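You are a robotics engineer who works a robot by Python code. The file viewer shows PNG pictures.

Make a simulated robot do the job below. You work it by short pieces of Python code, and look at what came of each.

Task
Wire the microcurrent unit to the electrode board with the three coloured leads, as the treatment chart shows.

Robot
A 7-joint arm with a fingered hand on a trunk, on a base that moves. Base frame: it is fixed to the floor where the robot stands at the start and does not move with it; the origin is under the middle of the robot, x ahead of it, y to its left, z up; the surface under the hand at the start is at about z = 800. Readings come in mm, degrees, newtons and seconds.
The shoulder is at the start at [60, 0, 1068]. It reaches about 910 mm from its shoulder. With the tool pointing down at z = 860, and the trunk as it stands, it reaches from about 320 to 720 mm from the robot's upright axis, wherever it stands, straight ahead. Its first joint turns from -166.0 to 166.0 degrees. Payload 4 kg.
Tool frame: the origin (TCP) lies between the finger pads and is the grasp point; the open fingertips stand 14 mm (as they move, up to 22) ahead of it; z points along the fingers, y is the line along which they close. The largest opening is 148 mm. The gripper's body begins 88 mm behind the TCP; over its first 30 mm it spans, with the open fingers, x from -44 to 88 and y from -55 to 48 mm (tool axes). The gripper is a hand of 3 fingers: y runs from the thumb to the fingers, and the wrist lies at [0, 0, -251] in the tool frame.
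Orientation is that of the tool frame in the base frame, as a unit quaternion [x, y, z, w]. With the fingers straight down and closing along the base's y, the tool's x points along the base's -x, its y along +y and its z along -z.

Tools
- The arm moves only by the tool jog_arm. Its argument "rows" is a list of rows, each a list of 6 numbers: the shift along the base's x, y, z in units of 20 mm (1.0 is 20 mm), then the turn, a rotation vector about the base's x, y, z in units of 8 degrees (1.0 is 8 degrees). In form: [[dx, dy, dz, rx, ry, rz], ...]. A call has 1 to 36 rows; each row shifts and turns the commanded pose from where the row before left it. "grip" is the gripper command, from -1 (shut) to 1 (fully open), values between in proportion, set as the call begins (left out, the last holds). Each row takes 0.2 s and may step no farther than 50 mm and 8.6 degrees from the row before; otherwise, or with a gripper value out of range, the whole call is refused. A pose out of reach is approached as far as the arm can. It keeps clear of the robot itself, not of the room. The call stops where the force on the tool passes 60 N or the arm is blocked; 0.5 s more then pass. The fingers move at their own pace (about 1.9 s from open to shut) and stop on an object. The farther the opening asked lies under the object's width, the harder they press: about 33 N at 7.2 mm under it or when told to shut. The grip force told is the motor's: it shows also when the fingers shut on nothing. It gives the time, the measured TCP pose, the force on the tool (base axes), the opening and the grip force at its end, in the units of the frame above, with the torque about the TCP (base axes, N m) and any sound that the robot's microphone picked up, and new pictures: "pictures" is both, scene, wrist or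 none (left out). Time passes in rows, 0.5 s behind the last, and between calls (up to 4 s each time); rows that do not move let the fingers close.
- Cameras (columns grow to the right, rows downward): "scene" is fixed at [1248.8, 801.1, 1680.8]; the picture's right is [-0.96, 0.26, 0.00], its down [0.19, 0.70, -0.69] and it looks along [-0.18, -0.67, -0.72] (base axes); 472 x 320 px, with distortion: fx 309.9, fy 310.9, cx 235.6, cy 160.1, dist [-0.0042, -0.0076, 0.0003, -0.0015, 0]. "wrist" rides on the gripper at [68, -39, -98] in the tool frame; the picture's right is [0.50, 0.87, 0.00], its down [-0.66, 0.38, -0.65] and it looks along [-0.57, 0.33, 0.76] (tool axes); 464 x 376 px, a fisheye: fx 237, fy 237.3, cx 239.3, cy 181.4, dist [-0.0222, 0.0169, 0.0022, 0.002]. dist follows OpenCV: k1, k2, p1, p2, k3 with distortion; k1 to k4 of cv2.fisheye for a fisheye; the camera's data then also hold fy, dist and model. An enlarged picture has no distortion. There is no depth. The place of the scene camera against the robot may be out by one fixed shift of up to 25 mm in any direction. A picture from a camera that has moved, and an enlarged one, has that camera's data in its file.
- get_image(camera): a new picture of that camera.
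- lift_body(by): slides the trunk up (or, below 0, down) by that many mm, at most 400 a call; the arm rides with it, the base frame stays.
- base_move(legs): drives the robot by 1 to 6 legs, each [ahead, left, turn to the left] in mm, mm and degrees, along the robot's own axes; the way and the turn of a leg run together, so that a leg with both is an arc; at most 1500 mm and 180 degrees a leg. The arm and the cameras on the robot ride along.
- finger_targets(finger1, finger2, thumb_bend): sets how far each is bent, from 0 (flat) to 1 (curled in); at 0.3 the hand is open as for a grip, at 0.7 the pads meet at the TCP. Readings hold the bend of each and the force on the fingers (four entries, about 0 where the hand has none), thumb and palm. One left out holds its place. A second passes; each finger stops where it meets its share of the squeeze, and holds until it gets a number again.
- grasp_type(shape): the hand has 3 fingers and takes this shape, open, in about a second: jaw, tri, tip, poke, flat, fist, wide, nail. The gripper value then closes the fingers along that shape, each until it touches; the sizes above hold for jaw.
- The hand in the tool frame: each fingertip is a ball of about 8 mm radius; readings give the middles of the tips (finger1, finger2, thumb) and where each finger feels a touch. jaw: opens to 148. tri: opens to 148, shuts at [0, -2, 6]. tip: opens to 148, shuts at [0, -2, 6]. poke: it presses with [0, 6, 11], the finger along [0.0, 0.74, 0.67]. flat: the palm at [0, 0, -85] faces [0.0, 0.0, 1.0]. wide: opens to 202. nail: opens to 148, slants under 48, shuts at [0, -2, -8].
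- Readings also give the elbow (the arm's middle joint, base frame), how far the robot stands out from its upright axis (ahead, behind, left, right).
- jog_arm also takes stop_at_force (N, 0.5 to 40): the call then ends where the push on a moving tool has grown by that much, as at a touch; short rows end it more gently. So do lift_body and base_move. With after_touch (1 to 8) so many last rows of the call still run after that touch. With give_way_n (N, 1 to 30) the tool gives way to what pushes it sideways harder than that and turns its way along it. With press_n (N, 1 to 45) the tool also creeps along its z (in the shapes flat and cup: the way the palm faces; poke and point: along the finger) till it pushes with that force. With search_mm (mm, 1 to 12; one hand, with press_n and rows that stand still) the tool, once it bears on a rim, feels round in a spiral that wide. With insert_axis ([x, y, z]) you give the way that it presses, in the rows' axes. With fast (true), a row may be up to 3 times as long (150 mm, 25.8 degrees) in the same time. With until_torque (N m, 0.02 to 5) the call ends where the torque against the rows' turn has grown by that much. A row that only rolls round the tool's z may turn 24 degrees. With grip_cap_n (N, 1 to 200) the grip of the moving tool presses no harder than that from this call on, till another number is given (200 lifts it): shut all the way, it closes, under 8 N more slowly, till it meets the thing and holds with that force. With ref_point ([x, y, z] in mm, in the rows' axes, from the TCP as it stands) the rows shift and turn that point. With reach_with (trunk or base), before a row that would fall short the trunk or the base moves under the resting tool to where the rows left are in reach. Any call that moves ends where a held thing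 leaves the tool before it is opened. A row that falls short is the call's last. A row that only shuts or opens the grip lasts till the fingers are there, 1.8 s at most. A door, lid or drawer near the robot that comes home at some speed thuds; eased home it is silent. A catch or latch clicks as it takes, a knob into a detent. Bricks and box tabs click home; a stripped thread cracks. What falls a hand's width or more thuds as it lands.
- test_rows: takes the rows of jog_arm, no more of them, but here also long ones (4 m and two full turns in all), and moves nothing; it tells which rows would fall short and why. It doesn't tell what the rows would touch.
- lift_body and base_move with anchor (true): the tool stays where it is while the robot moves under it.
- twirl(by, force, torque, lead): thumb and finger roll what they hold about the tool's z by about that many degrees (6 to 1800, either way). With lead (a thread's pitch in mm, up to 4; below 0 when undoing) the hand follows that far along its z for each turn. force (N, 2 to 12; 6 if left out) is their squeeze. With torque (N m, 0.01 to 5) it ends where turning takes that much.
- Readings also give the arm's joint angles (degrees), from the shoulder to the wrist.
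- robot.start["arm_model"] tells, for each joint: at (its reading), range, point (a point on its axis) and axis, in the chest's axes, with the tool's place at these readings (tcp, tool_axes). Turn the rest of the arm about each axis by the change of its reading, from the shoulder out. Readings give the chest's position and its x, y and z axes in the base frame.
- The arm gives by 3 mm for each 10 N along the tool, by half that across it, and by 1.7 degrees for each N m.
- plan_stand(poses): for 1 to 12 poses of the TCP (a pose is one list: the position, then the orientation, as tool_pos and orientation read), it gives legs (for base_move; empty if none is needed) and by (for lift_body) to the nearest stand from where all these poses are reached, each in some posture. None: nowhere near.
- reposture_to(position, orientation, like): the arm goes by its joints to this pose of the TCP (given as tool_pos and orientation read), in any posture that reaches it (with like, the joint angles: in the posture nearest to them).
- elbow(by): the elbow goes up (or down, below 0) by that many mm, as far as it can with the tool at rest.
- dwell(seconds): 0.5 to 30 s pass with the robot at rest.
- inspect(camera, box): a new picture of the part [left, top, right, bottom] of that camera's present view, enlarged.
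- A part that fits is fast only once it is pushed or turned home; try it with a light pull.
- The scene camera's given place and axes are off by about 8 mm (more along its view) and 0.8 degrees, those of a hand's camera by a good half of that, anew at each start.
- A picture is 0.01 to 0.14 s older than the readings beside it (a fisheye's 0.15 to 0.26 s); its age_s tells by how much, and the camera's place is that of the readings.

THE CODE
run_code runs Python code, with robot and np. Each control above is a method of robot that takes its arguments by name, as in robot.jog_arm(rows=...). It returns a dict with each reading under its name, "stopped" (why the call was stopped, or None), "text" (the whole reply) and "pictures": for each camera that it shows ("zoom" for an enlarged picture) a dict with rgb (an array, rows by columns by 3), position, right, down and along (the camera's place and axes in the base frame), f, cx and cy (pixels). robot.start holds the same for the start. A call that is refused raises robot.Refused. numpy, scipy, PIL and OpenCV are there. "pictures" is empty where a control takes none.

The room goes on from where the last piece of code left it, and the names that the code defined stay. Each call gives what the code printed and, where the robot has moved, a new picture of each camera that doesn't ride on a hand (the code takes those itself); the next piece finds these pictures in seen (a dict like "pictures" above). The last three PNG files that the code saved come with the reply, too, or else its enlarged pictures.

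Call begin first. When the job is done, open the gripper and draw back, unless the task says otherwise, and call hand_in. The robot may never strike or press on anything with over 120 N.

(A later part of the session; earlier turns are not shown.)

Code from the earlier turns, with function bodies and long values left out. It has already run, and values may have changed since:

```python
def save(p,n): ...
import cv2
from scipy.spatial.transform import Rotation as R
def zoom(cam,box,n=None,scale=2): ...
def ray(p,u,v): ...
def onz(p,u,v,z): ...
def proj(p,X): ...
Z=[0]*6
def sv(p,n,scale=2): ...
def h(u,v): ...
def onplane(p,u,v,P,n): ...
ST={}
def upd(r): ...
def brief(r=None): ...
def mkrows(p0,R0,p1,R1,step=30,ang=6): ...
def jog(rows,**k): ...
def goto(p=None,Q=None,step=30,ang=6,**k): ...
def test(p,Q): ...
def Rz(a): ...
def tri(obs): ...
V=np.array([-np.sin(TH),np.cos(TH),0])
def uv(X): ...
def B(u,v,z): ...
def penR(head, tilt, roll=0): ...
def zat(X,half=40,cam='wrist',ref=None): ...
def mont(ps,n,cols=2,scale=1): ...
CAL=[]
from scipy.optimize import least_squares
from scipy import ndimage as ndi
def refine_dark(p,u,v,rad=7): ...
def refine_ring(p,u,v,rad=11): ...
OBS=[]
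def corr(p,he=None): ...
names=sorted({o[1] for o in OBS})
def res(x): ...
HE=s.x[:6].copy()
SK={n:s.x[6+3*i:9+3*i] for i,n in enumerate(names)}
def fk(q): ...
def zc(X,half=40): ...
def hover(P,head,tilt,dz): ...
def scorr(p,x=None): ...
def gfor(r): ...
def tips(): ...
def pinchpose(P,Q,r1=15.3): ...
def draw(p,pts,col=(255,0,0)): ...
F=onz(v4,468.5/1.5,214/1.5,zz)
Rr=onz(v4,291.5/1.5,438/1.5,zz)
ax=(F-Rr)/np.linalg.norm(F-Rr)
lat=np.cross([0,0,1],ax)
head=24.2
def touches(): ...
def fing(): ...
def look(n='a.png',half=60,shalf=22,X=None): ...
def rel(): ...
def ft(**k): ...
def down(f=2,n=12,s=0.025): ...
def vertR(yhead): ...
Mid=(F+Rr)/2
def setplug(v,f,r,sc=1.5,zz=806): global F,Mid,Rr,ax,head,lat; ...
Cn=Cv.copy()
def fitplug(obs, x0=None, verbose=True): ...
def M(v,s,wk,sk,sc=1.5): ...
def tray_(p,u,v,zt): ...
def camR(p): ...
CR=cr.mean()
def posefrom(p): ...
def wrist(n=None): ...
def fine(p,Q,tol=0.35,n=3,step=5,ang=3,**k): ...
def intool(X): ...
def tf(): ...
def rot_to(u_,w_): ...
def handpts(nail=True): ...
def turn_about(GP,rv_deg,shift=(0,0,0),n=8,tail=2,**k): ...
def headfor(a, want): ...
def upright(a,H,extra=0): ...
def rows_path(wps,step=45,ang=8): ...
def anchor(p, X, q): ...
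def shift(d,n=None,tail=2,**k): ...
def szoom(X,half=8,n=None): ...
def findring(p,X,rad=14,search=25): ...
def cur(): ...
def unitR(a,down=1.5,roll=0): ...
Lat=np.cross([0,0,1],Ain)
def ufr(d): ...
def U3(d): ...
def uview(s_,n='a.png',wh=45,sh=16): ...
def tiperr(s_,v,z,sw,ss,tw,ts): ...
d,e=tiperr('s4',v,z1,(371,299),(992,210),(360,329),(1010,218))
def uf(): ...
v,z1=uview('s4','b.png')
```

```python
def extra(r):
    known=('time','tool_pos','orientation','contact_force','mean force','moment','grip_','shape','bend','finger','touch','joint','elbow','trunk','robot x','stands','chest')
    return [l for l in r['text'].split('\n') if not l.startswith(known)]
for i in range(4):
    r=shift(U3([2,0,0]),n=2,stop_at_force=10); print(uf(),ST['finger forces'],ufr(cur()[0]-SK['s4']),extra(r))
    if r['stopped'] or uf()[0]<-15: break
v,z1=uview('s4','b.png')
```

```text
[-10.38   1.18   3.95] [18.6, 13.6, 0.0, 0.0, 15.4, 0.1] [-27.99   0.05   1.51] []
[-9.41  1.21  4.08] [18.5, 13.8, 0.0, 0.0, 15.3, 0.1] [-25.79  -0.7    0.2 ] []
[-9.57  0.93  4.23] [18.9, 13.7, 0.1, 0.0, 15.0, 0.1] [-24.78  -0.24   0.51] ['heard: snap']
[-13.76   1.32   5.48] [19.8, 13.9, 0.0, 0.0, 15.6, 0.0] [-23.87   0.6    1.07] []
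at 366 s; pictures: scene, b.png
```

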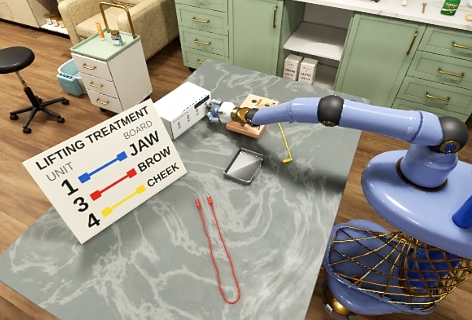

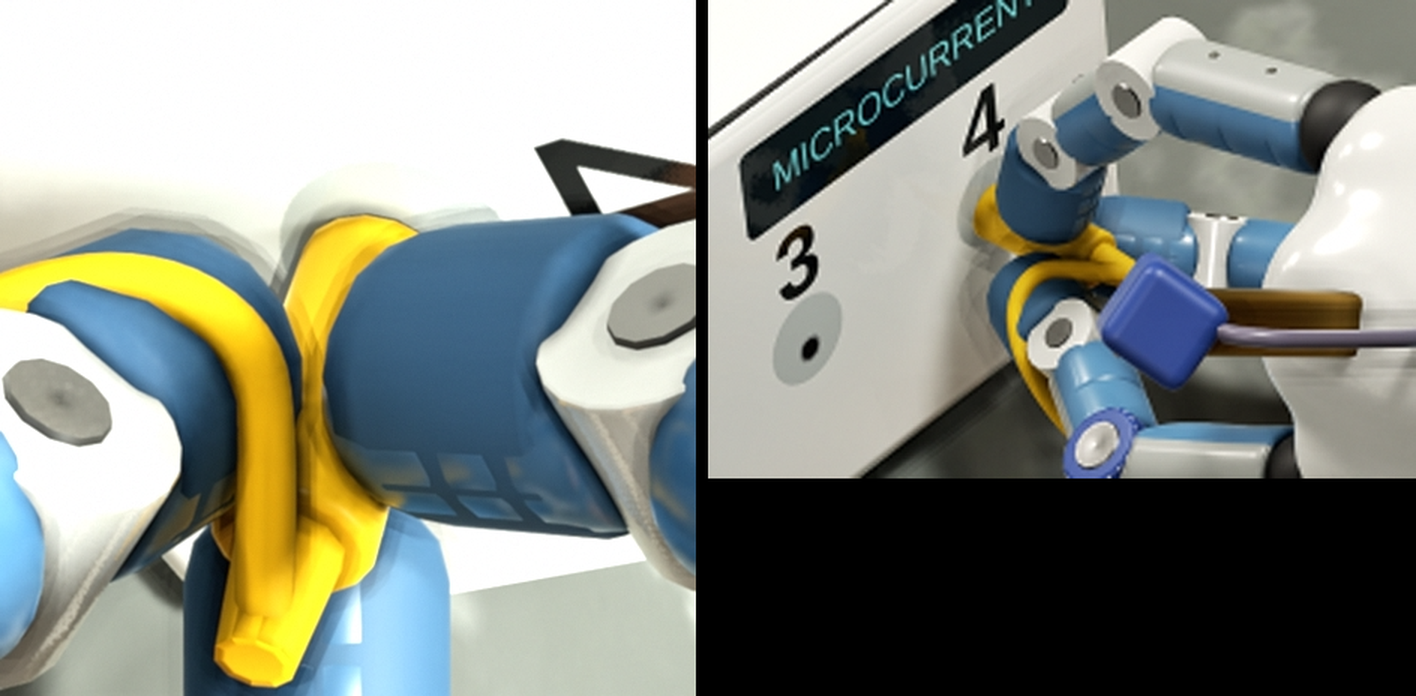

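```python
for i in range(5):
    r=shift(U3([-1.2,0,0.3]),n=1); print(uf(),ufr(cur()[0]-SK['s4']),extra(r))
    if uf()[0]>2.0: break
jog([Z]*4,grip=gfor(25)); fing(); print(uf())
turn_about(np.array([0,0,6.]),5*Lat,shift=U3([-8,0,0]),n=4); print(uf(),ST['finger forces'])
v,z1=uview('s4','a.png',70,22)
turn_about(np.array([0,0,6.]),6*Lat,shift=U3([-30,0,5]),n=8,stop_at_force=4); print(uf(),ST['finger forces'])
v,z1=uview('s4','b.png',70,22)
```

```text
[-10.69   1.25   4.9 ] [-24.02   0.57   1.  ] []
[-6.2   1.81  3.22] [-24.25   0.52   1.16] []
[-4.89  0.74  2.65] [-24.38   0.52   1.16] []
[-2.3   1.52  2.52] [-24.33   0.6    0.94] []
[1.38 1.78 2.45] [-25.2    0.16   1.4 ] []
bend [0.61, 0.61, 0.61] ff [0.0, 0.0, 0.0, 0.0, 0.1, 0.1] tips [[22.1, 12.9, 6.4], [-22.3, 13.1, 5.8], [0.1, -26.0, 6.2]] touch None gf 0.0
[ 0.01 -1.89  0.96]
[ 0.31 -2.88  0.42] [0.0, 0.0, 0.1, 0.0, 0.0, 0.0]
[-0.16  0.26 -0.25] [0.0, 0.0, 0.0, 0.1, 0.1, 0.0]
at 375 s; pictures: scene, a.png, b.png
```

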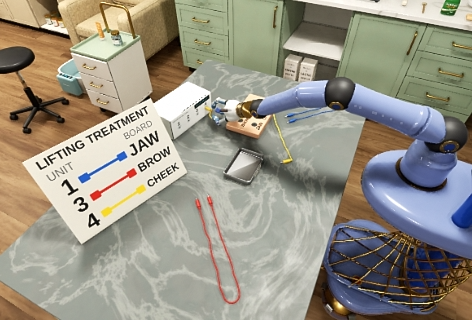

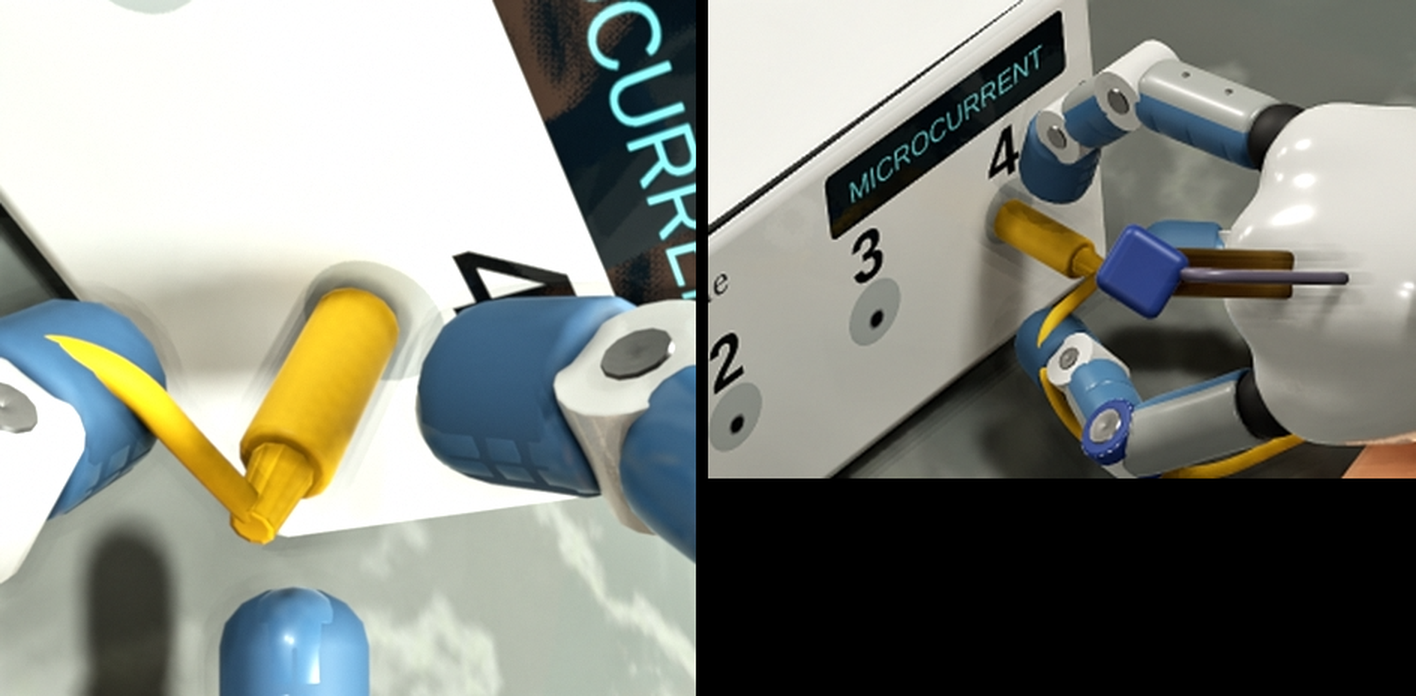

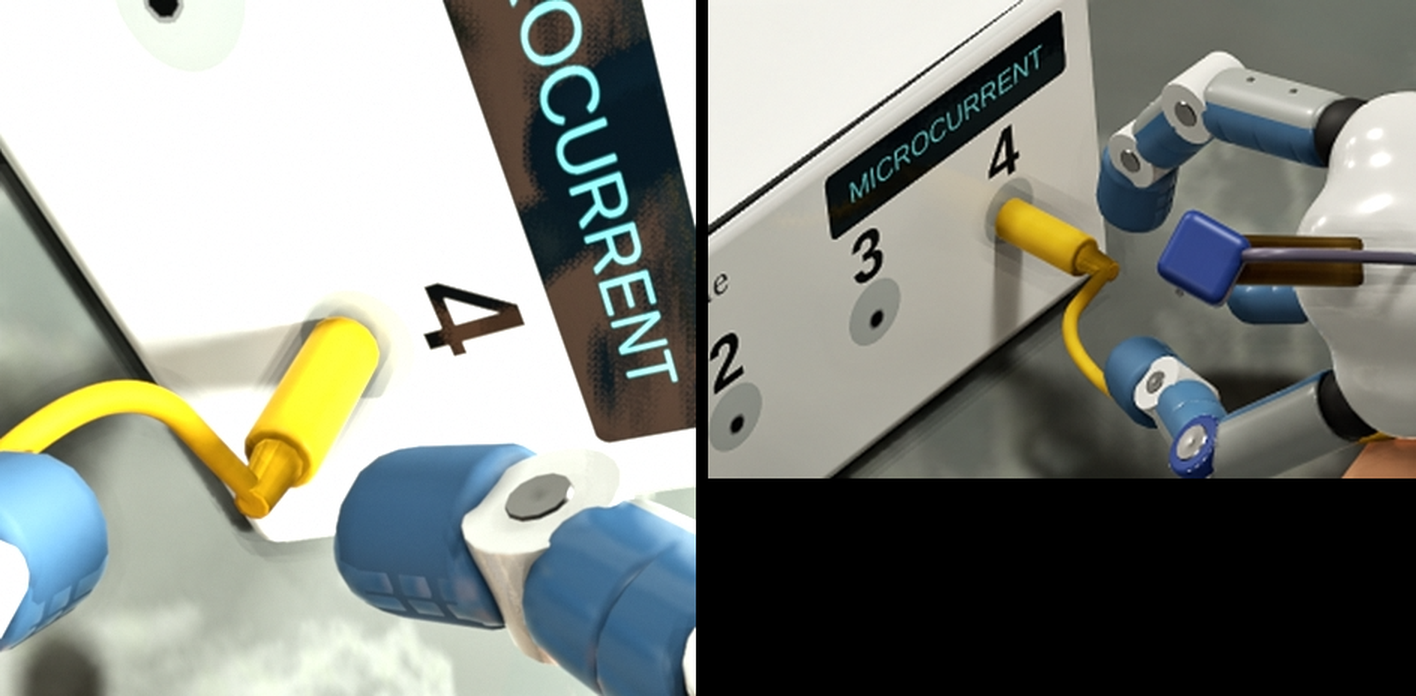

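```python
goto(cur()[0]+U3([-25,0,50]),None,step=8,stop_at_force=5)
goto(B(740,540,950),penR(-45,25,240),step=15,ang=5)
def KR(H,cfg=120): return vertR(H+90)*R.from_euler('z',cfg,degrees=True)
sS=scorr(zoom('scene',[200,90,350,190],'b.png'))
upd(robot.grasp_type(shape='nail')); 
goto(B(640,560,900),KR(0),step=12,ang=6,grip=gfor(24)); jog([Z,Z]); print(ST['joint angles'],ST['elbow'])
wrist('a.png')
```

```text
[3.2, 35.7, 7.3, 92.5, -5.4, 52.0, -4.5] [625.3, 170.5, 1319.0]
at 386 s; pictures: scene, b.png, a.png
```

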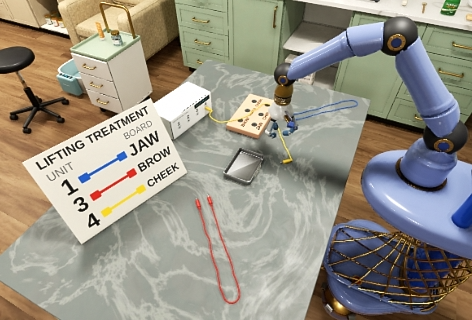

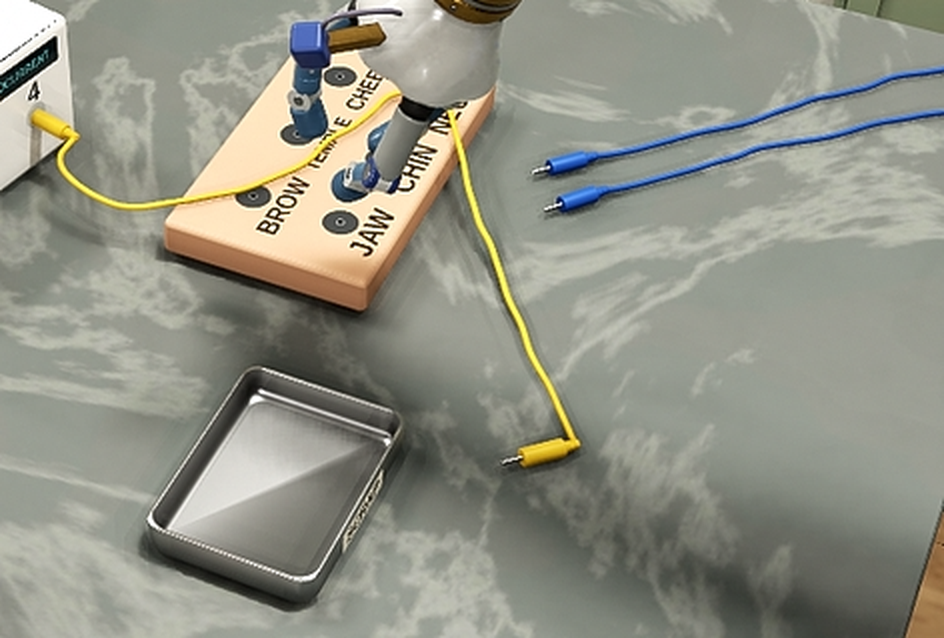

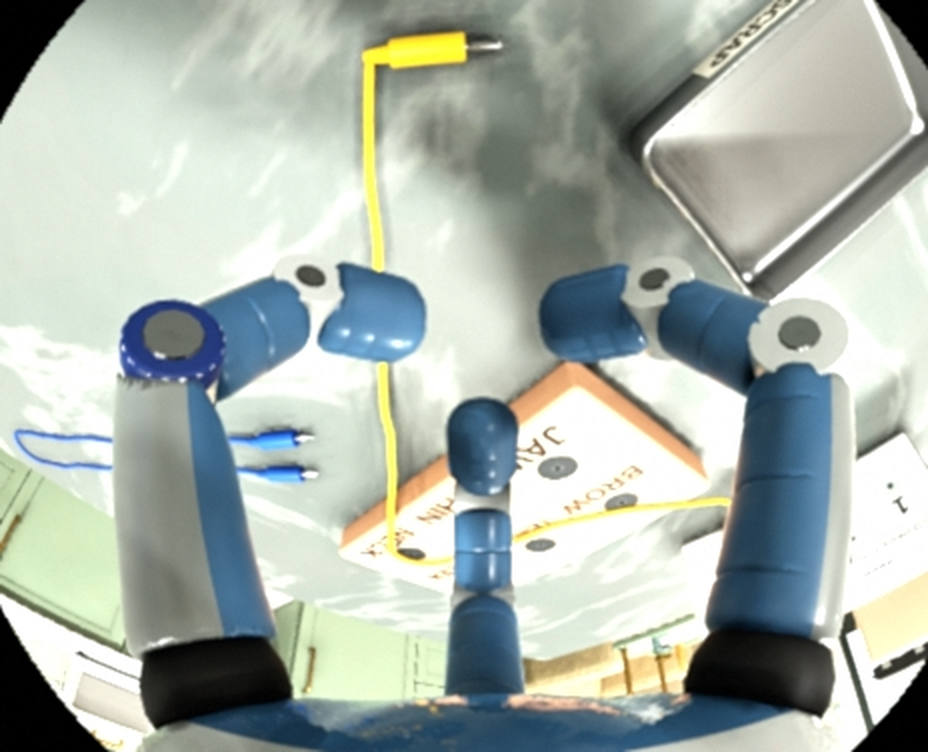

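```python
HUE=dict(yellow=(18,36),blue=(100,125),red=(172,188))
def cmask(rgb,col):
    hsv=cv2.cvtColor(np.ascontiguousarray(np.asarray(rgb).astype(np.uint8)),cv2.COLOR_RGB2HSV).astype(int)
    lo,hi=HUE[col]; H=hsv[...,0]; H=np.where(H<10,H+180,H) if col=='red' else H
    return (H>=lo)&(H<=hi)&(hsv[...,1]>130)&(hsv[...,2]>70)
def topview(p,C,half=35,ppm=5,zz=806):
    g=(np.arange(2*half*ppm)+0.5)/ppm-half
    X,Y=np.meshgrid(C[0]+g,C[1]-g); P=np.stack([X,Y,np.full_like(X,zz)],-1)-p['position']
    cx=P@p['right']; cy=P@p['down']; cz=P@p['along']
    return cv2.remap(np.asarray(p['rgb']).astype(np.uint8),(p['cx']+p['f']*cx/cz).astype(np.float32),(p['cy']+p.get('fy',p['f'])*cy/cz).astype(np.float32),cv2.INTER_LINEAR),X,Y
def findplug(p,C,col,hprior,zz=806):
    global F,Rr,ax,lat,Mid,head
    im,X,Y=topview(p,C,zz=zz); m=ndi.binary_fill_holes(ndi.binary_closing(cmask(im,col),iterations=3))
    o=cv2.morphologyEx(m.astype(np.uint8),cv2.MORPH_OPEN,cv2.getStructuringElement(cv2.MORPH_ELLIPSE,(51,51)))
    lab,n=ndi.label(o); k=min(range(1,n+1),key=lambda k:np.hypot(X[lab==k].mean()-C[0],Y[lab==k].mean()-C[1]))
    P=np.c_[X[lab==k],Y[lab==k]]; mu=P.mean(0); w,e=np.linalg.eigh(np.cov(P.T)); d=e[:,1]
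    if d@[np.cos(np.radians(hprior)),np.sin(np.radians(hprior))]<0: d=-d
    ax=np.r_[d,0]; lat=np.cross([0,0,1],ax); s=(P-mu)@d; l=(P-mu)@lat[:2]
    vd=np.r_[mu,zz]-p['position']; ext=6*abs(vd@ax/vd[2])
    F=np.r_[mu,zz]+(s.max()-ext*0.7)*ax; Rr=F-28*ax; Mid=F-14*ax; head=np.degrees(np.arctan2(d[1],d[0]))
    print('plug mid',Mid,uv(Mid),'head',round(head,1),'extent',round(np.ptp(s),1),round(np.ptp(l),1),'ext',round(ext,1))
    for Pn in (F,Rr): cv2.drawMarker(im,(int((Pn[0]-C[0]+35)*5),int((C[1]-Pn[1]+35)*5)),(0,0,0),cv2.MARKER_CROSS,11,1)
    return im
C0=onz(corr(wrist()),428/2,48/2,806); print(C0)
goto(C0+[0,-25,60],KR(3),step=10); jog([Z,Z])
v=zc(C0,55); im=findplug(v,C0,'yellow',3)
def pickpose(fw=2.5): return Mid+fw*ax+6*lat,KR(head)
p,Q=pickpose(); goto(p+[0,0,6],Q,step=8); jog([Z,Z])
v=zc(Mid,60); im2=draw(v,[F,Rr]); mont([im,im2],'a.png',scale=1.3); rel()
```

```text
[832.24  75.55 806.  ]
plug mid [833.02  73.92 806.  ] [583.34 599.26 806.  ] head 3.3 extent 31.6 13.1 ext 0.1
tip [[38.6, 19.2, 13.8], [17.5, -15.3, 14.0], [-3.9, 19.9, 12.9]]
touch [None, None, None]
at 390 s; pictures: scene, a.png
```

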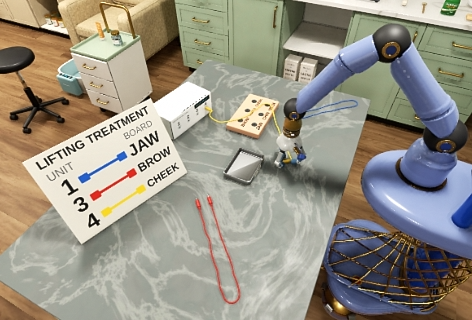

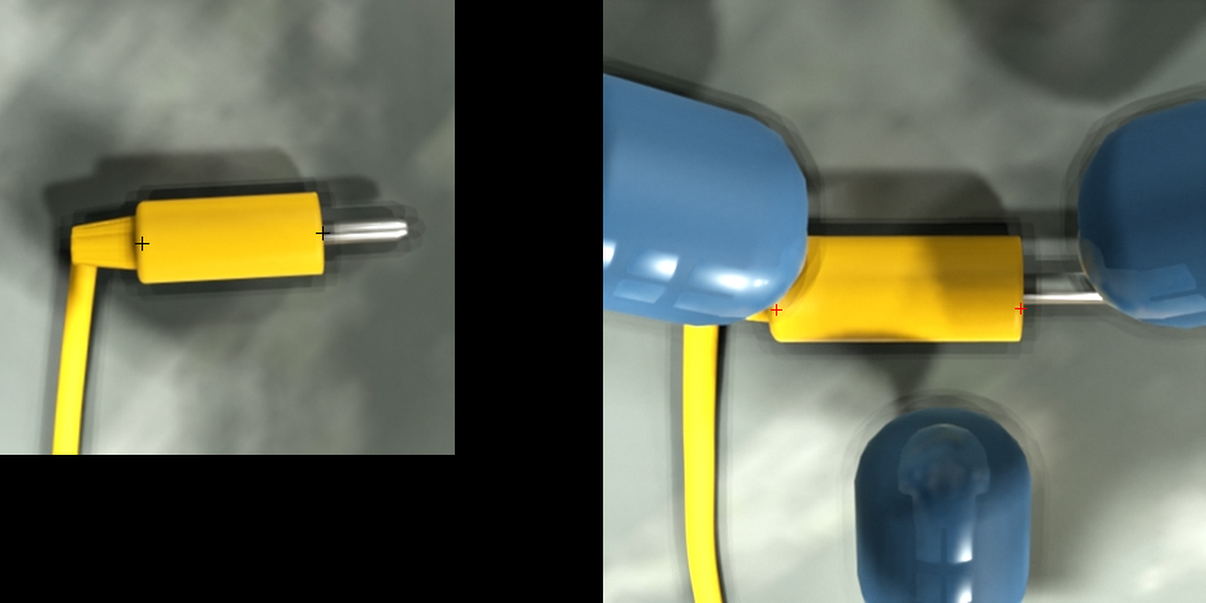

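```python
t,Q=v['tcp']
for X in ([0,0,-8],[-20,11.5,-8]): print(proj(v,t+Q.apply(X))*1.3+603)
d=(942.5-603)/1.3-proj(v,t+Q.apply([-10,5.8,-8]))[0]; dist=(t+Q.apply([-10,5.8,-8])-v['position'])@v['along']
dl=d*dist/v['f']; print('px',d,'mm',dl)
HE0=HE.copy(); rt=CR.apply([1,0,0]); lat_target=HE[:3]@rt-dl
# refit with pose noise and the symmetry constraint
views=[]; 
for p,n,q in OBS:
    if not any(p is w for w in views): views.append(p)
def symres(he):
    vv=corr(v_raw,he); return (proj(vv,t+Q.apply([-10,5.8,-8]))[0]-(942.5-603)/1.3)/1.5
v_raw=corr(v,-HE)
def res2(x):
    out=[]; he=x[:6]; dv=x[36:].reshape(-1,6)
    for p,n,q in OBS:
        i=names.index(n); k=[j for j,w in enumerate(views) if w is p][0]
        out+=list((proj(corr(p,he+dv[k]),x[6+3*i:9+3*i])-q)/0.4)
    zb=[x[6+3*names.index(n)+2] for n in ('brow','temple','cheek','jaw','chin','neck')]; zu=[x[6+3*names.index(n)+2] for n in ('s1','s2','s3','s4')]
    return np.r_[out,he[:3]/4,he[3:]/0.5,dv[:,:3].ravel()/0.5,dv[:,3:].ravel()/0.1,symres(he),(zb-np.mean(zb))/0.1,(zu-np.mean(zu))/0.1]
s=least_squares(res2,np.r_[HE,np.concatenate([SK[n] for n in names]),np.zeros(6*len(views))])
print(s.x[:6],np.sqrt(np.mean(s.fun**2)))
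for i,n in enumerate(names): print(n,s.x[6+3*i:9+3*i]-SK[n],end='; ')
HE=s.x[:6].copy()
v=zc(Mid,60); print(); print(proj(v,t+Q.apply([-10,5.8,-8]))*1.3+603)
setplug(v,(1022-603,289),(771-603,289),sc=1.3)
```

```text
[922.53 947.05]
[ 924.23 1095.84]
px 14.356230264436363 mm 2.013215388901245
[-2.91  0.35  3.97 -0.35  0.    0.1 ] 0.34079496854890445
brow [-0.31  0.1  -0.02]; cheek [-0.12  0.22 -0.48]; chin [-0.2   0.25  0.03]; jaw [-0.41  0.03  0.02]; neck [-0.01  0.41 -0.32]; s1 [0.15 0.16 0.12]; s2 [ 0.76 -0.28 -0.79]; s3 [ 0.85 -1.03 -1.43]; s4 [ 0.64 -1.54 -1.79]; temple [-0.22  0.25 -0.  ]; 
[ 942.67 1020.22]
plug [845.08  76.54 806.  ] [816.84  75.26 806.  ] head 2.5831183838573435 len 28.271052873242944
at 390 s; pictures: 682_zoom.png
```

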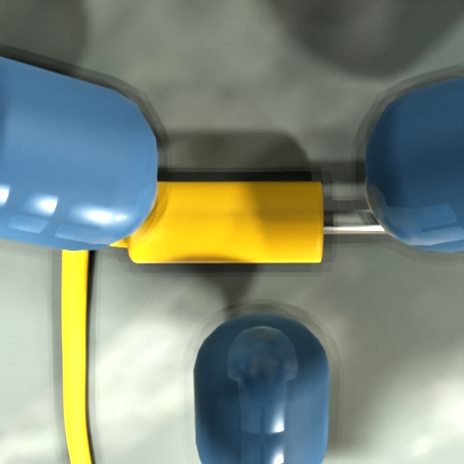

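```python
SK={n:s.x[6+3*i:9+3*i].copy() for i,n in enumerate(names)}
def pick(fw=2.5,cfg=120):
    p=Mid+fw*ax+6*lat; Q=KR(head,cfg); p[2]=803
    goto(p,Q,step=3,stop_at_force=3); jog([Z])
    e=cur()[0]-p
    if np.hypot(*e[:2])>1.0: shift([-e[0]*0.8,-e[1]*0.8,0])
    down(2.5,14,0.025)
    upd(robot.jog_arm(rows=[Z]*8,grip=-1,grip_cap_n=5,press_n=3)); rel(); print(ST['finger forces'],ST['tool_pos'])
    jog([[0,0,0.4,0,0,0]]*4+[Z]); fing()
pick()
v,s=look('a.png',55,16)
```

```text
tip [[29.0, 13.4, 2.1], [16.1, -9.4, 1.7], [4.1, 12.9, 2.1]]
touch [[26.0, 9.0, -0.1], [15.5, -6.3, -1.3], [4.4, 6.0, -0.3]]
[3.7, 7.4, 0.0, 0.1, 1.5, 0.0] [834.0, 82.1, 798.9]
bend [0.72, 0.72, 0.59] ff [4.1, 5.2, 0.1, 0.1, 1.7, 0.1] tips [[12.7, 6.6, -9.1], [-13.5, 6.7, -8.7], [0.0, -14.8, -9.1]] touch [[7.0, 5.7, -8.2], [-8.6, 3.3, -8.0], [-4.9, -11.2, -7.4]] gf 5.0
at 397 s; pictures: scene, a.png
```

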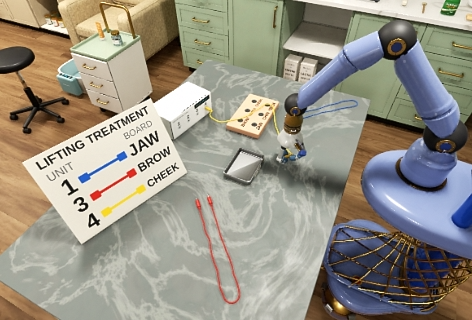

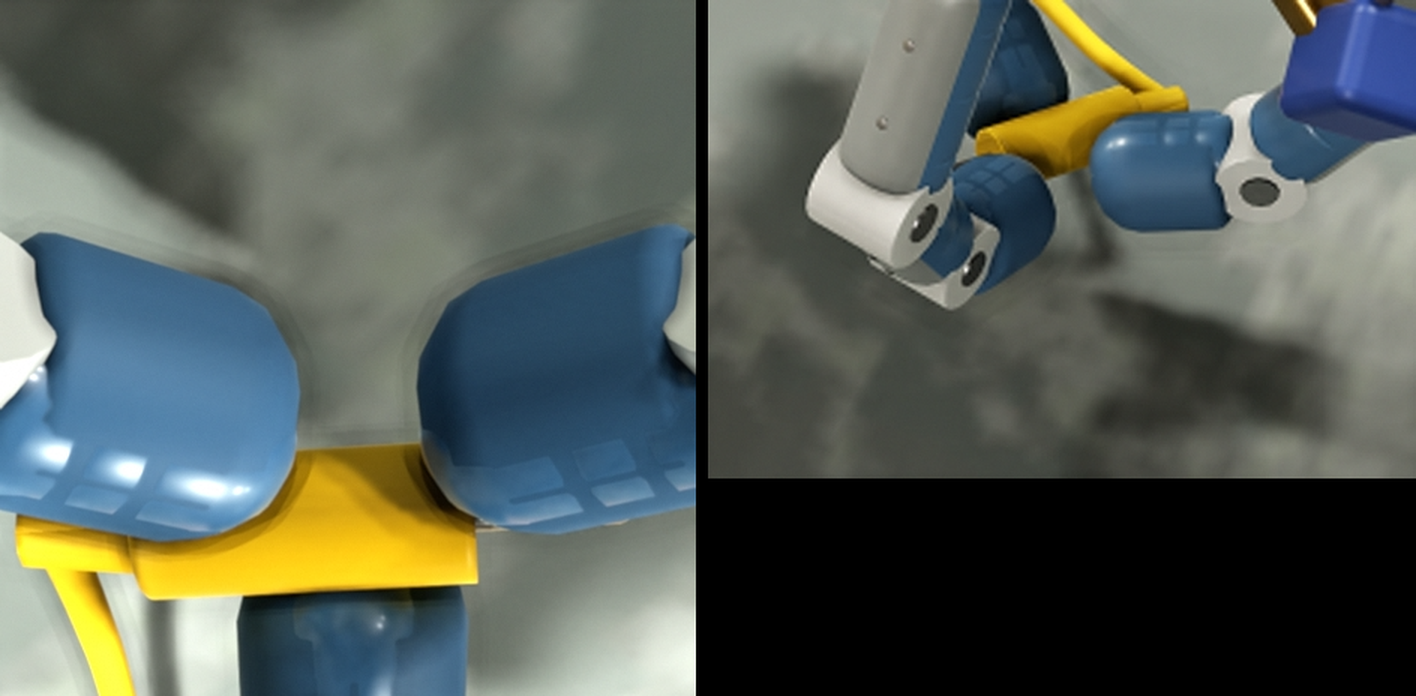

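```python
c3=corr(CAL[3]); c1=corr(CAL[1]); c0=corr(CAL[0])
print('front edge',[uv(onz(c3,u-464,v_-464,826.5))[0].round(1) for u,v_ in [(520,773),(700,803),(880,834)]])
print('right edge',[uv(onz(c3,u-464,v_-464,826.5))[1].round(1) for u,v_ in [(902,825),(926,730)]],[uv(onz(c1,u-464,v_,826.5))[1].round(1) for u,v_ in [(500,422),(700,451)]])
print({n:uv(SK[n]).round(1).tolist() for n in ('jaw','neck','brow','cheek')})
def KQ(cfg=120): return cur()[1]*R.from_euler('z',-cfg,degrees=True)
goto(cur()[0]+[0,0,15],None,step=5)
Qc=KR(76); QK=vertR(76+90)
pc=Cn-QK.apply([15.5,-3.5,0])
goto(np.r_[pc[:2]+QK.apply([-15,0,0])[:2],845],Qc,step=8,ang=5); goto(np.r_[pc[:2],836],Qc,step=4); jog([Z,Z]); fing(); print(ST['joint angles'])
v=zc(Cn+[0,0,5],60); s=szoom(Cn+[0,5,8],16); mont([draw(v,[Cn]),s],'a.png',scale=1.5)
```

```text
front edge [np.float64(729.3), np.float64(729.3), np.float64(728.8)]
right edge [np.float64(278.7), np.float64(281.8)] [np.float64(278.0), np.float64(278.6)]
{'jaw': [768.7, 479.0, 829.3], 'neck': [768.0, 328.2, 829.3], 'brow': [834.0, 478.7, 829.3], 'cheek': [833.4, 327.9, 829.3]}
goto err [ 1.02 -0.74  2.53] 0.56
bend [0.72, 0.72, 0.6] ff [4.2, 5.0, 0.1, 0.1, 1.4, 0.0] tips [[12.7, 6.6, -9.1], [-13.5, 8.3, -8.7], [0.0, -14.8, -9.1]] touch [[6.3, 6.3, -8.2], [-9.2, 4.1, -8.0], [-4.8, -10.8, -6.9]] gf 5.0
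[13.5, 56.3, 23.6, 69.9, -22.7, 58.2, -74.1]
at 404 s; pictures: scene, a.png
```

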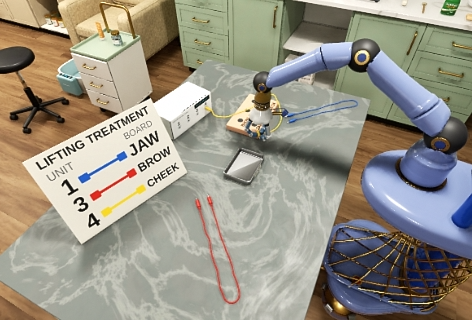

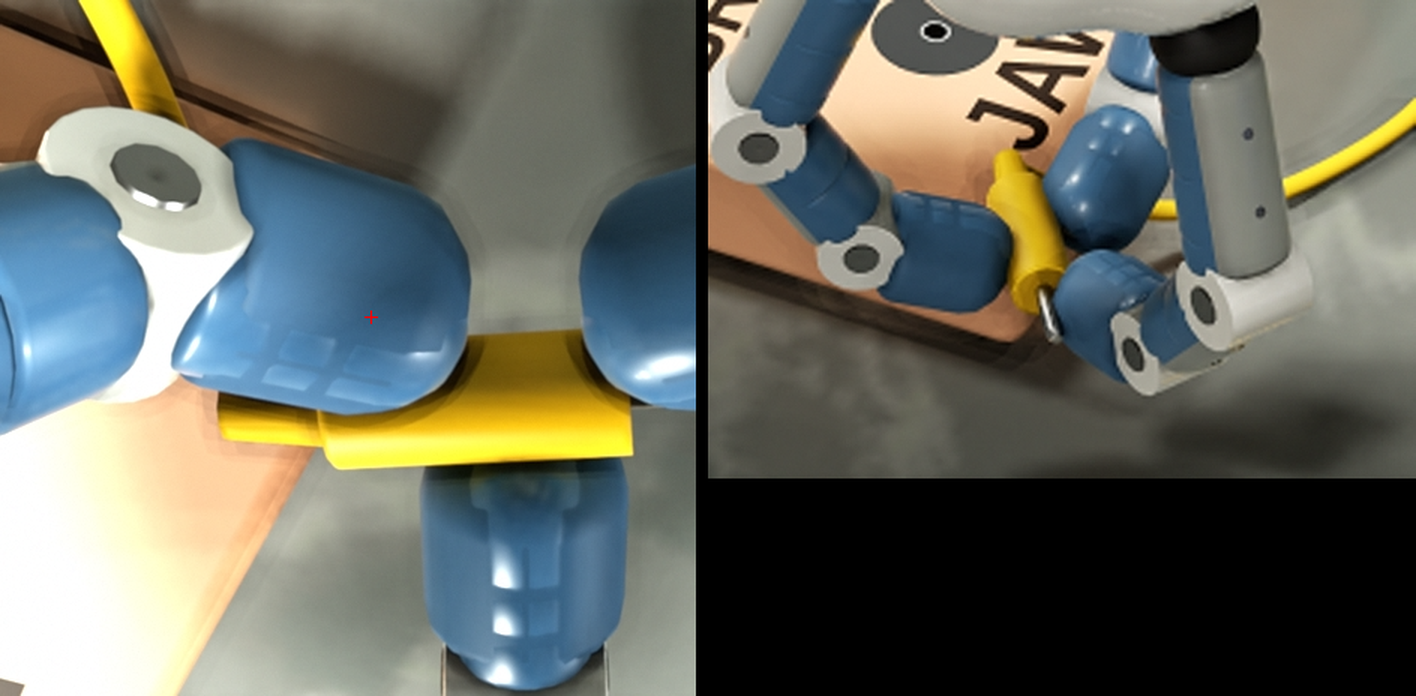

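```python
def tiltF(Q,deg): return R.from_rotvec(np.radians(-deg)*V)*Q     # tool z leans toward +u
goto(cur()[0]+[0,0,30],None,step=6)
goto(B(800,600,875),tiltF(Qc,10),step=10,ang=3)
goto(B(850,520,875),tiltF(Qc,20),step=10,ang=3)
goto(B(820,450,855),tiltF(Qc,14),step=10,ang=3); fing()
z0=zoom('scene',[200,85,320,166])
goto(np.r_[pc[:2],845],Qc,step=8,ang=3); jog([Z]); fing()
z1=zoom('scene',[200,85,320,166]); mont([z0,z1],'a.png',scale=1.4)
```

```text
bend [0.72, 0.71, 0.6] ff [3.2, 4.2, 0.1, 0.1, 1.6, 0.1] tips [[12.6, 6.3, -9.7], [-13.8, 6.8, -8.5], [0.4, -14.1, -9.3]] touch [[7.4, 5.5, -7.7], [-9.1, 4.1, -6.2], [-4.9, -9.8, -5.3]] gf 4.6
bend [0.72, 0.71, 0.6] ff [3.6, 4.5, 0.0, 0.0, 2.0, 0.0] tips [[12.1, 5.4, -8.5], [-13.8, 6.8, -8.5], [0.4, -14.1, -9.3]] touch [[6.6, 4.9, -7.6], [-9.2, 3.2, -5.9], [-5.1, -9.0, -5.0]] gf 5.1
at 417 s; pictures: scene, a.png
```

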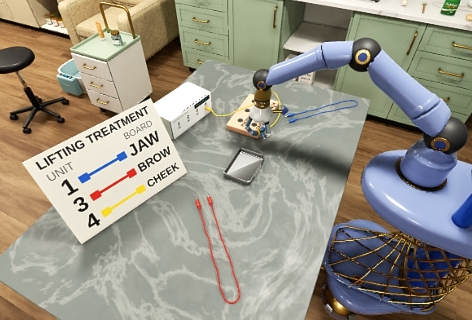

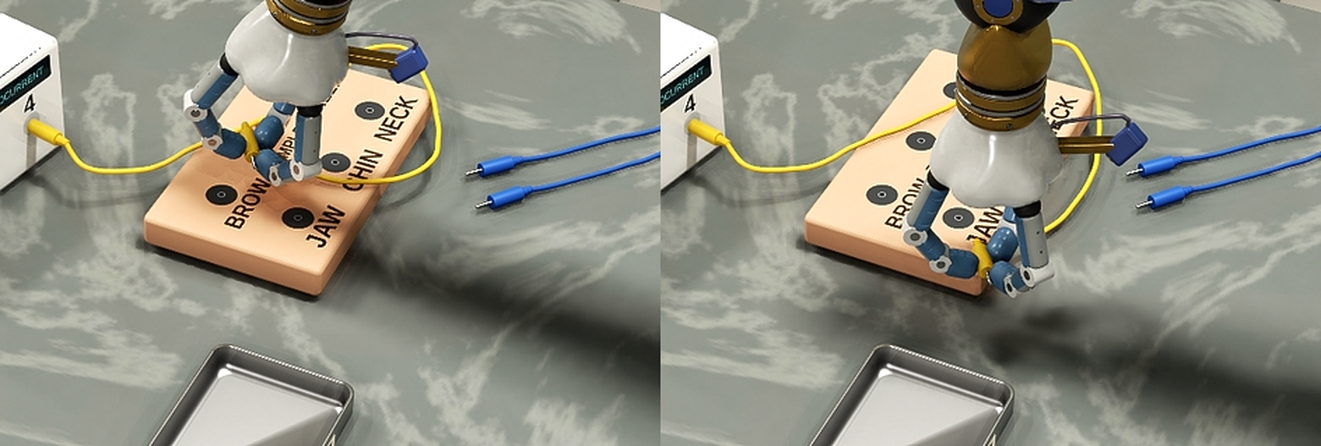

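```python
Apex=B(729,528.3,829.4)
def tK(cfg=120):
    Rk=R.from_euler('z',-cfg,degrees=True).inv()
    return [None if c is None else np.round(Rk.apply(c),1).tolist() for c in (ST.get('touch') or [None]*3)]
Qc=KR(62); QK=vertR(62+90)
pc=Apex-QK.apply([13.5,-3.5,0])
goto(np.r_[pc[:2],833],Qc,step=3,ang=3); jog([Z]); e=cur()[0]-np.r_[pc[:2],833]; print(e); shift(-e*0.8)
for i in range(4):
    jog([[0,0,-0.05,0,0,0]]*3+[Z,Z],stop_at_force=5); print(cur()[0][2].round(1),KQ().inv().apply(ST.get('mean force',ST['contact_force'])),ST['finger forces'],tK())
    if ST['stopped']: break
v=zc(cur()[0],60); s=szoom(cur()[0]+[0,5,5],16); mont([v,s],'a.png',scale=1.5)
```

```text
[-0.5  -0.64 -0.21]
831.1 [-0.61  0.58 -2.72] [3.9, 5.4, 0.0, 0.0, 3.3, 0.1] [[-7.2, 2.7, -6.7], [1.5, -10.6, -7.2], [10.5, 0.4, -7.3]]
828.2 [-1.2   0.14 -3.13] [4.4, 5.5, 0.0, 0.0, 2.8, 0.0] [[-6.7, 4.7, -7.7], [1.3, -10.2, -7.9], [10.3, 0.2, -8.6]]
824.5 [-2.18 -0.03 -1.69] [4.5, 5.4, 0.1, 0.1, 1.6, 0.0] [[-6.5, 2.5, -6.7], [2.3, -9.5, -7.9], [10.1, 1.0, -9.4]]
821.2 [-1.33 -0.29 -1.36] [4.8, 4.6, 0.1, 0.0, 1.0, 0.0] [[-6.7, 1.7, -6.9], [1.1, -9.5, -9.4], [8.8, 0.3, -10.2]]
at 424 s; pictures: scene, a.png
```

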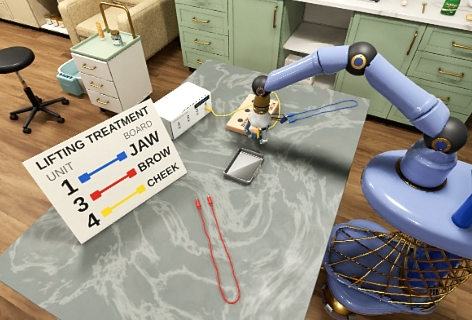

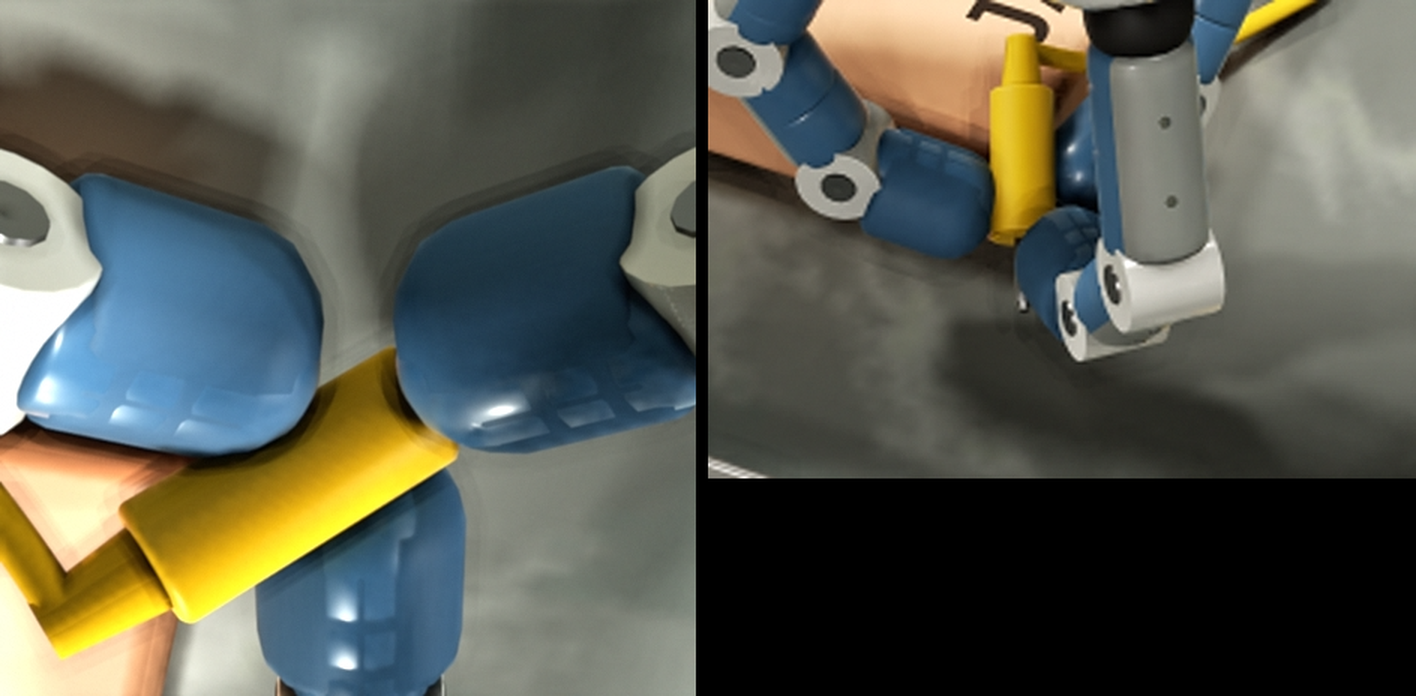

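```python
RK=R.from_euler('z',120,degrees=True)   # tool -> K coordinates
c,a=fitplug(M(v,s,dict(front=(422,398),rear=(153,563),rel=(48,632)),dict(tip=(1023,308),rear=(1022,92),rel=(1020,38))),x0=([0,0,-12],[0.4,0.7,0.5]))
cK,aK=RK.apply(c),RK.apply(a); print(cK,aK,'tip',cK+28*aK,'rear',cK-14*aK,'apex',KQ().inv().apply(Apex-cur()[0]))
```

```text
centre [ -8.02  -2.22 -10.36] axis [0.57 0.62 0.54] angle to z 57.6 res [-0.4  0.3  0.3 -0.1  0.5 -0.6  0.3 -0.3 -0.2 -0.7 -0.2 -0.6 -0. ]
[  5.93  -5.84 -10.36] [-0.82  0.19  0.54] tip [-17.11  -0.6    4.66] rear [ 17.45  -8.46 -17.87] apex [13.04 -4.63 -8.23]
at 424 s; pictures: none, as the robot has not moved
```

```python
def apexto(q,Qk=None,step=2,**k):
    # move the hand so that the board's apex comes to q (K coordinates)
    Qk=Qk or KQ(); want=Apex-Qk.apply(q); d=want-cur()[0]
    return shift(d,n=int(max(1,np.ceil(np.linalg.norm(d)/step))),**k)
def kf(): return KQ().inv().apply(ST.get('mean force',ST['contact_force']))
QK=KQ()
shift(QK.apply([-3,0,-4]),n=3); shift(QK.apply([-9,4.5,0]),n=4); print(QK.inv().apply(Apex-cur()[0]),tK())
apexto([24.5,-9.5,-17],stop_at_force=3); print(kf(),tK())
for i in range(3):
    shift(QK.apply([4,-0.9,-0.8]),n=4,stop_at_force=9); print(QK.inv().apply(Apex-cur()[0]),kf(),ST['finger forces'],tK())
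    if ST['stopped']: break
v=zc(cur()[0],60); s=szoom(cur()[0]+[0,5,5],16); mont([v,s],'a.png',scale=1.5)
```

```text
[25.19 -8.62 -4.22] [[-6.9, 1.7, -5.5], [2.1, -10.1, -9.1], [9.3, 1.5, -10.7]]
[-0.49  0.2   0.39] [[-6.1, 2.4, -6.5], [1.3, -7.9, -8.7], [9.1, 1.4, -10.8]]
[ 20.02  -9.62 -17.25] [-0.2  -0.48  0.38] [3.2, 4.4, 0.0, 0.0, 2.4, 0.0] [[-7.0, 3.3, -5.9], [1.4, -8.3, -8.5], [8.4, 2.2, -10.6]]
[ 17.66  -8.39 -15.45] [-4.02  1.29  1.47] [3.9, 4.2, 0.1, 0.0, 2.3, 0.0] [[-9.2, 3.7, -6.2], [0.3, -8.3, -9.1], [8.2, 1.5, -10.9]]
[ 12.21  -7.63 -14.67] [-0.07 -0.15 -0.12] [2.5, 2.2, 0.1, 0.1, 1.3, 0.0] [[-4.6, 3.4, -5.3], [0.4, -5.9, -9.0], [6.3, 2.3, -10.9]]
at 433 s; pictures: scene, a.png
```

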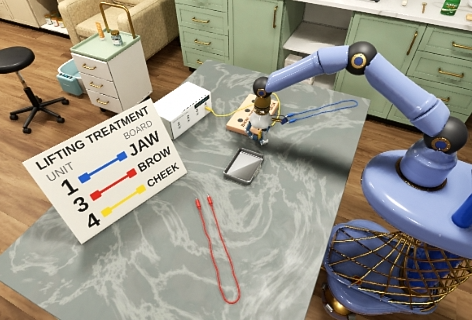

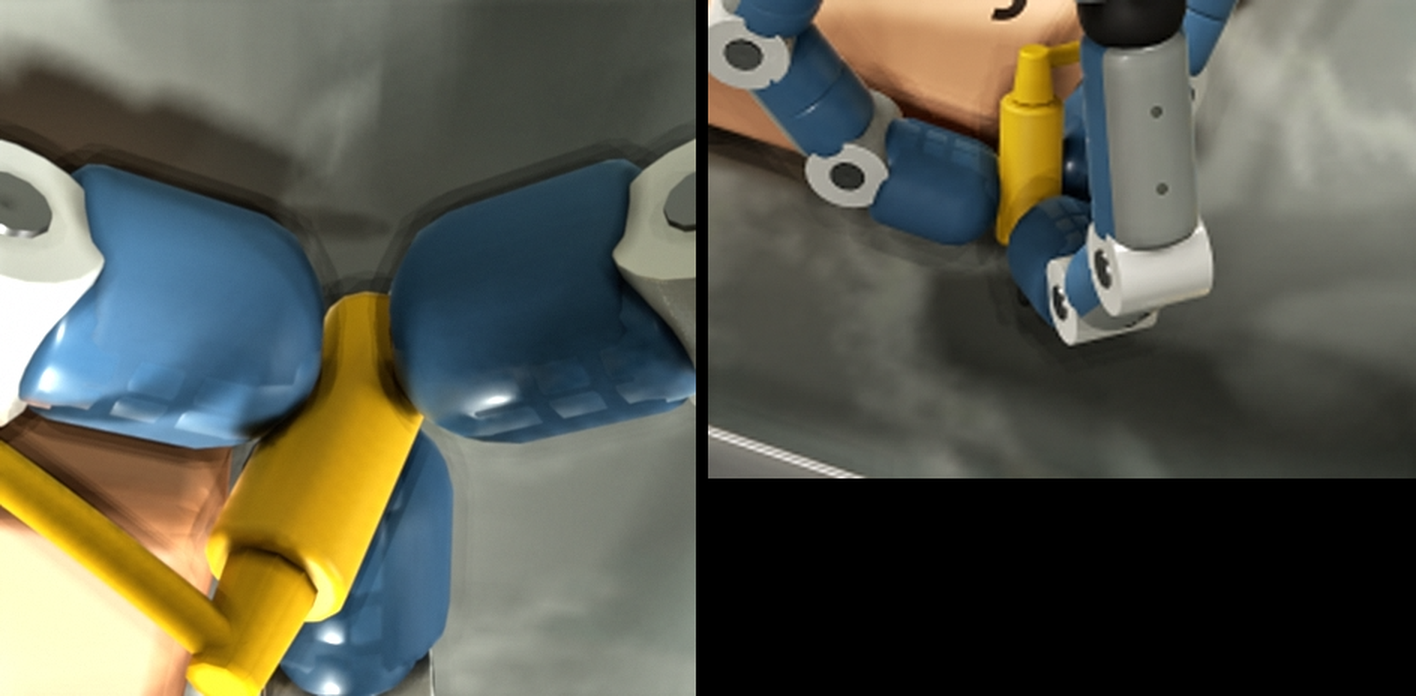

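```python
shift(QK.apply([-6,2,-1]),n=3); shift(QK.apply([-8,3,-30]),n=8)
goto(None,KR(110),ang=5); jog([Z,Z]); print(ST['finger forces'],tK(),ST['joint angles'])
v=zc(cur()[0],65); s=szoom(cur()[0]+[0,5,0],16); mont([v,s],'a.png',scale=1.5)
```

```text
[2.7, 3.4, 0.2, 0.2, 2.2, 0.1] [[-5.8, 2.5, -5.5], [-0.0, -6.4, -8.9], [5.9, 2.1, -10.4]] [16.5, 55.2, 30.6, 73.1, -29.3, 59.0, -101.9]
at 440 s; pictures: scene, a.png
```

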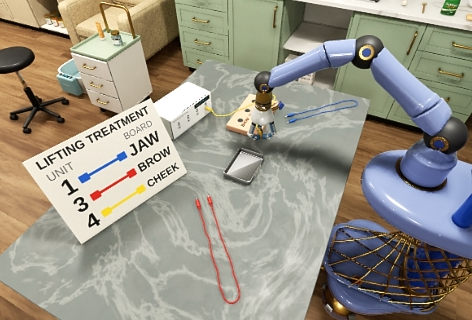

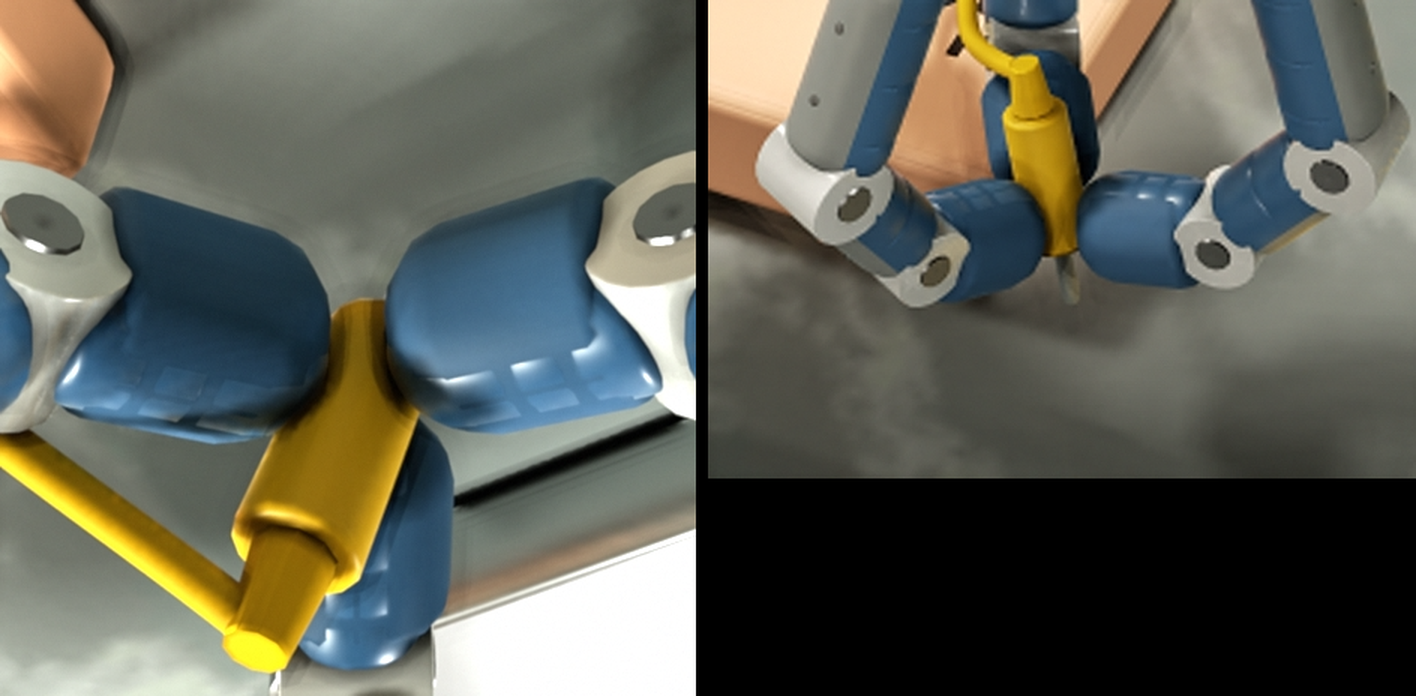

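```python
c,a=fitplug(M(v,s,dict(rear=(296,548),rel=(257,648)),dict(tip=(1073,302),rear=(1036,119),rel=(1024,63))),x0=(c,a))
cK,aK=RK.apply(c),RK.apply(a); print(cK,aK,'tip',cK+28*aK)
jog([Z]*5,grip=-1,grip_cap_n=11); print(ST['finger forces'],tK())
v=zc(cur()[0],65); s=szoom(cur()[0]+[0,5,0],16); mont([v,s],'a.png',scale=1.5)
```

```text
centre [-3.28  0.29 -9.35] axis [0.22 0.21 0.95] angle to z 17.5 res [ 0.1  0.2  0.3 -0.4  0.1 -0.  -0.5 -0.7 -0.4 -0.1 -0. ]
[ 1.39 -2.98 -9.35] [-0.29  0.08  0.95] tip [-6.7  -0.66 17.36]
[6.3, 6.3, 0.0, 0.1, 5.4, 0.1] [[-4.8, 4.1, -5.2], [0.2, -7.5, -8.7], [5.9, 2.1, -9.8]]
at 441 s; pictures: scene, a.png
```

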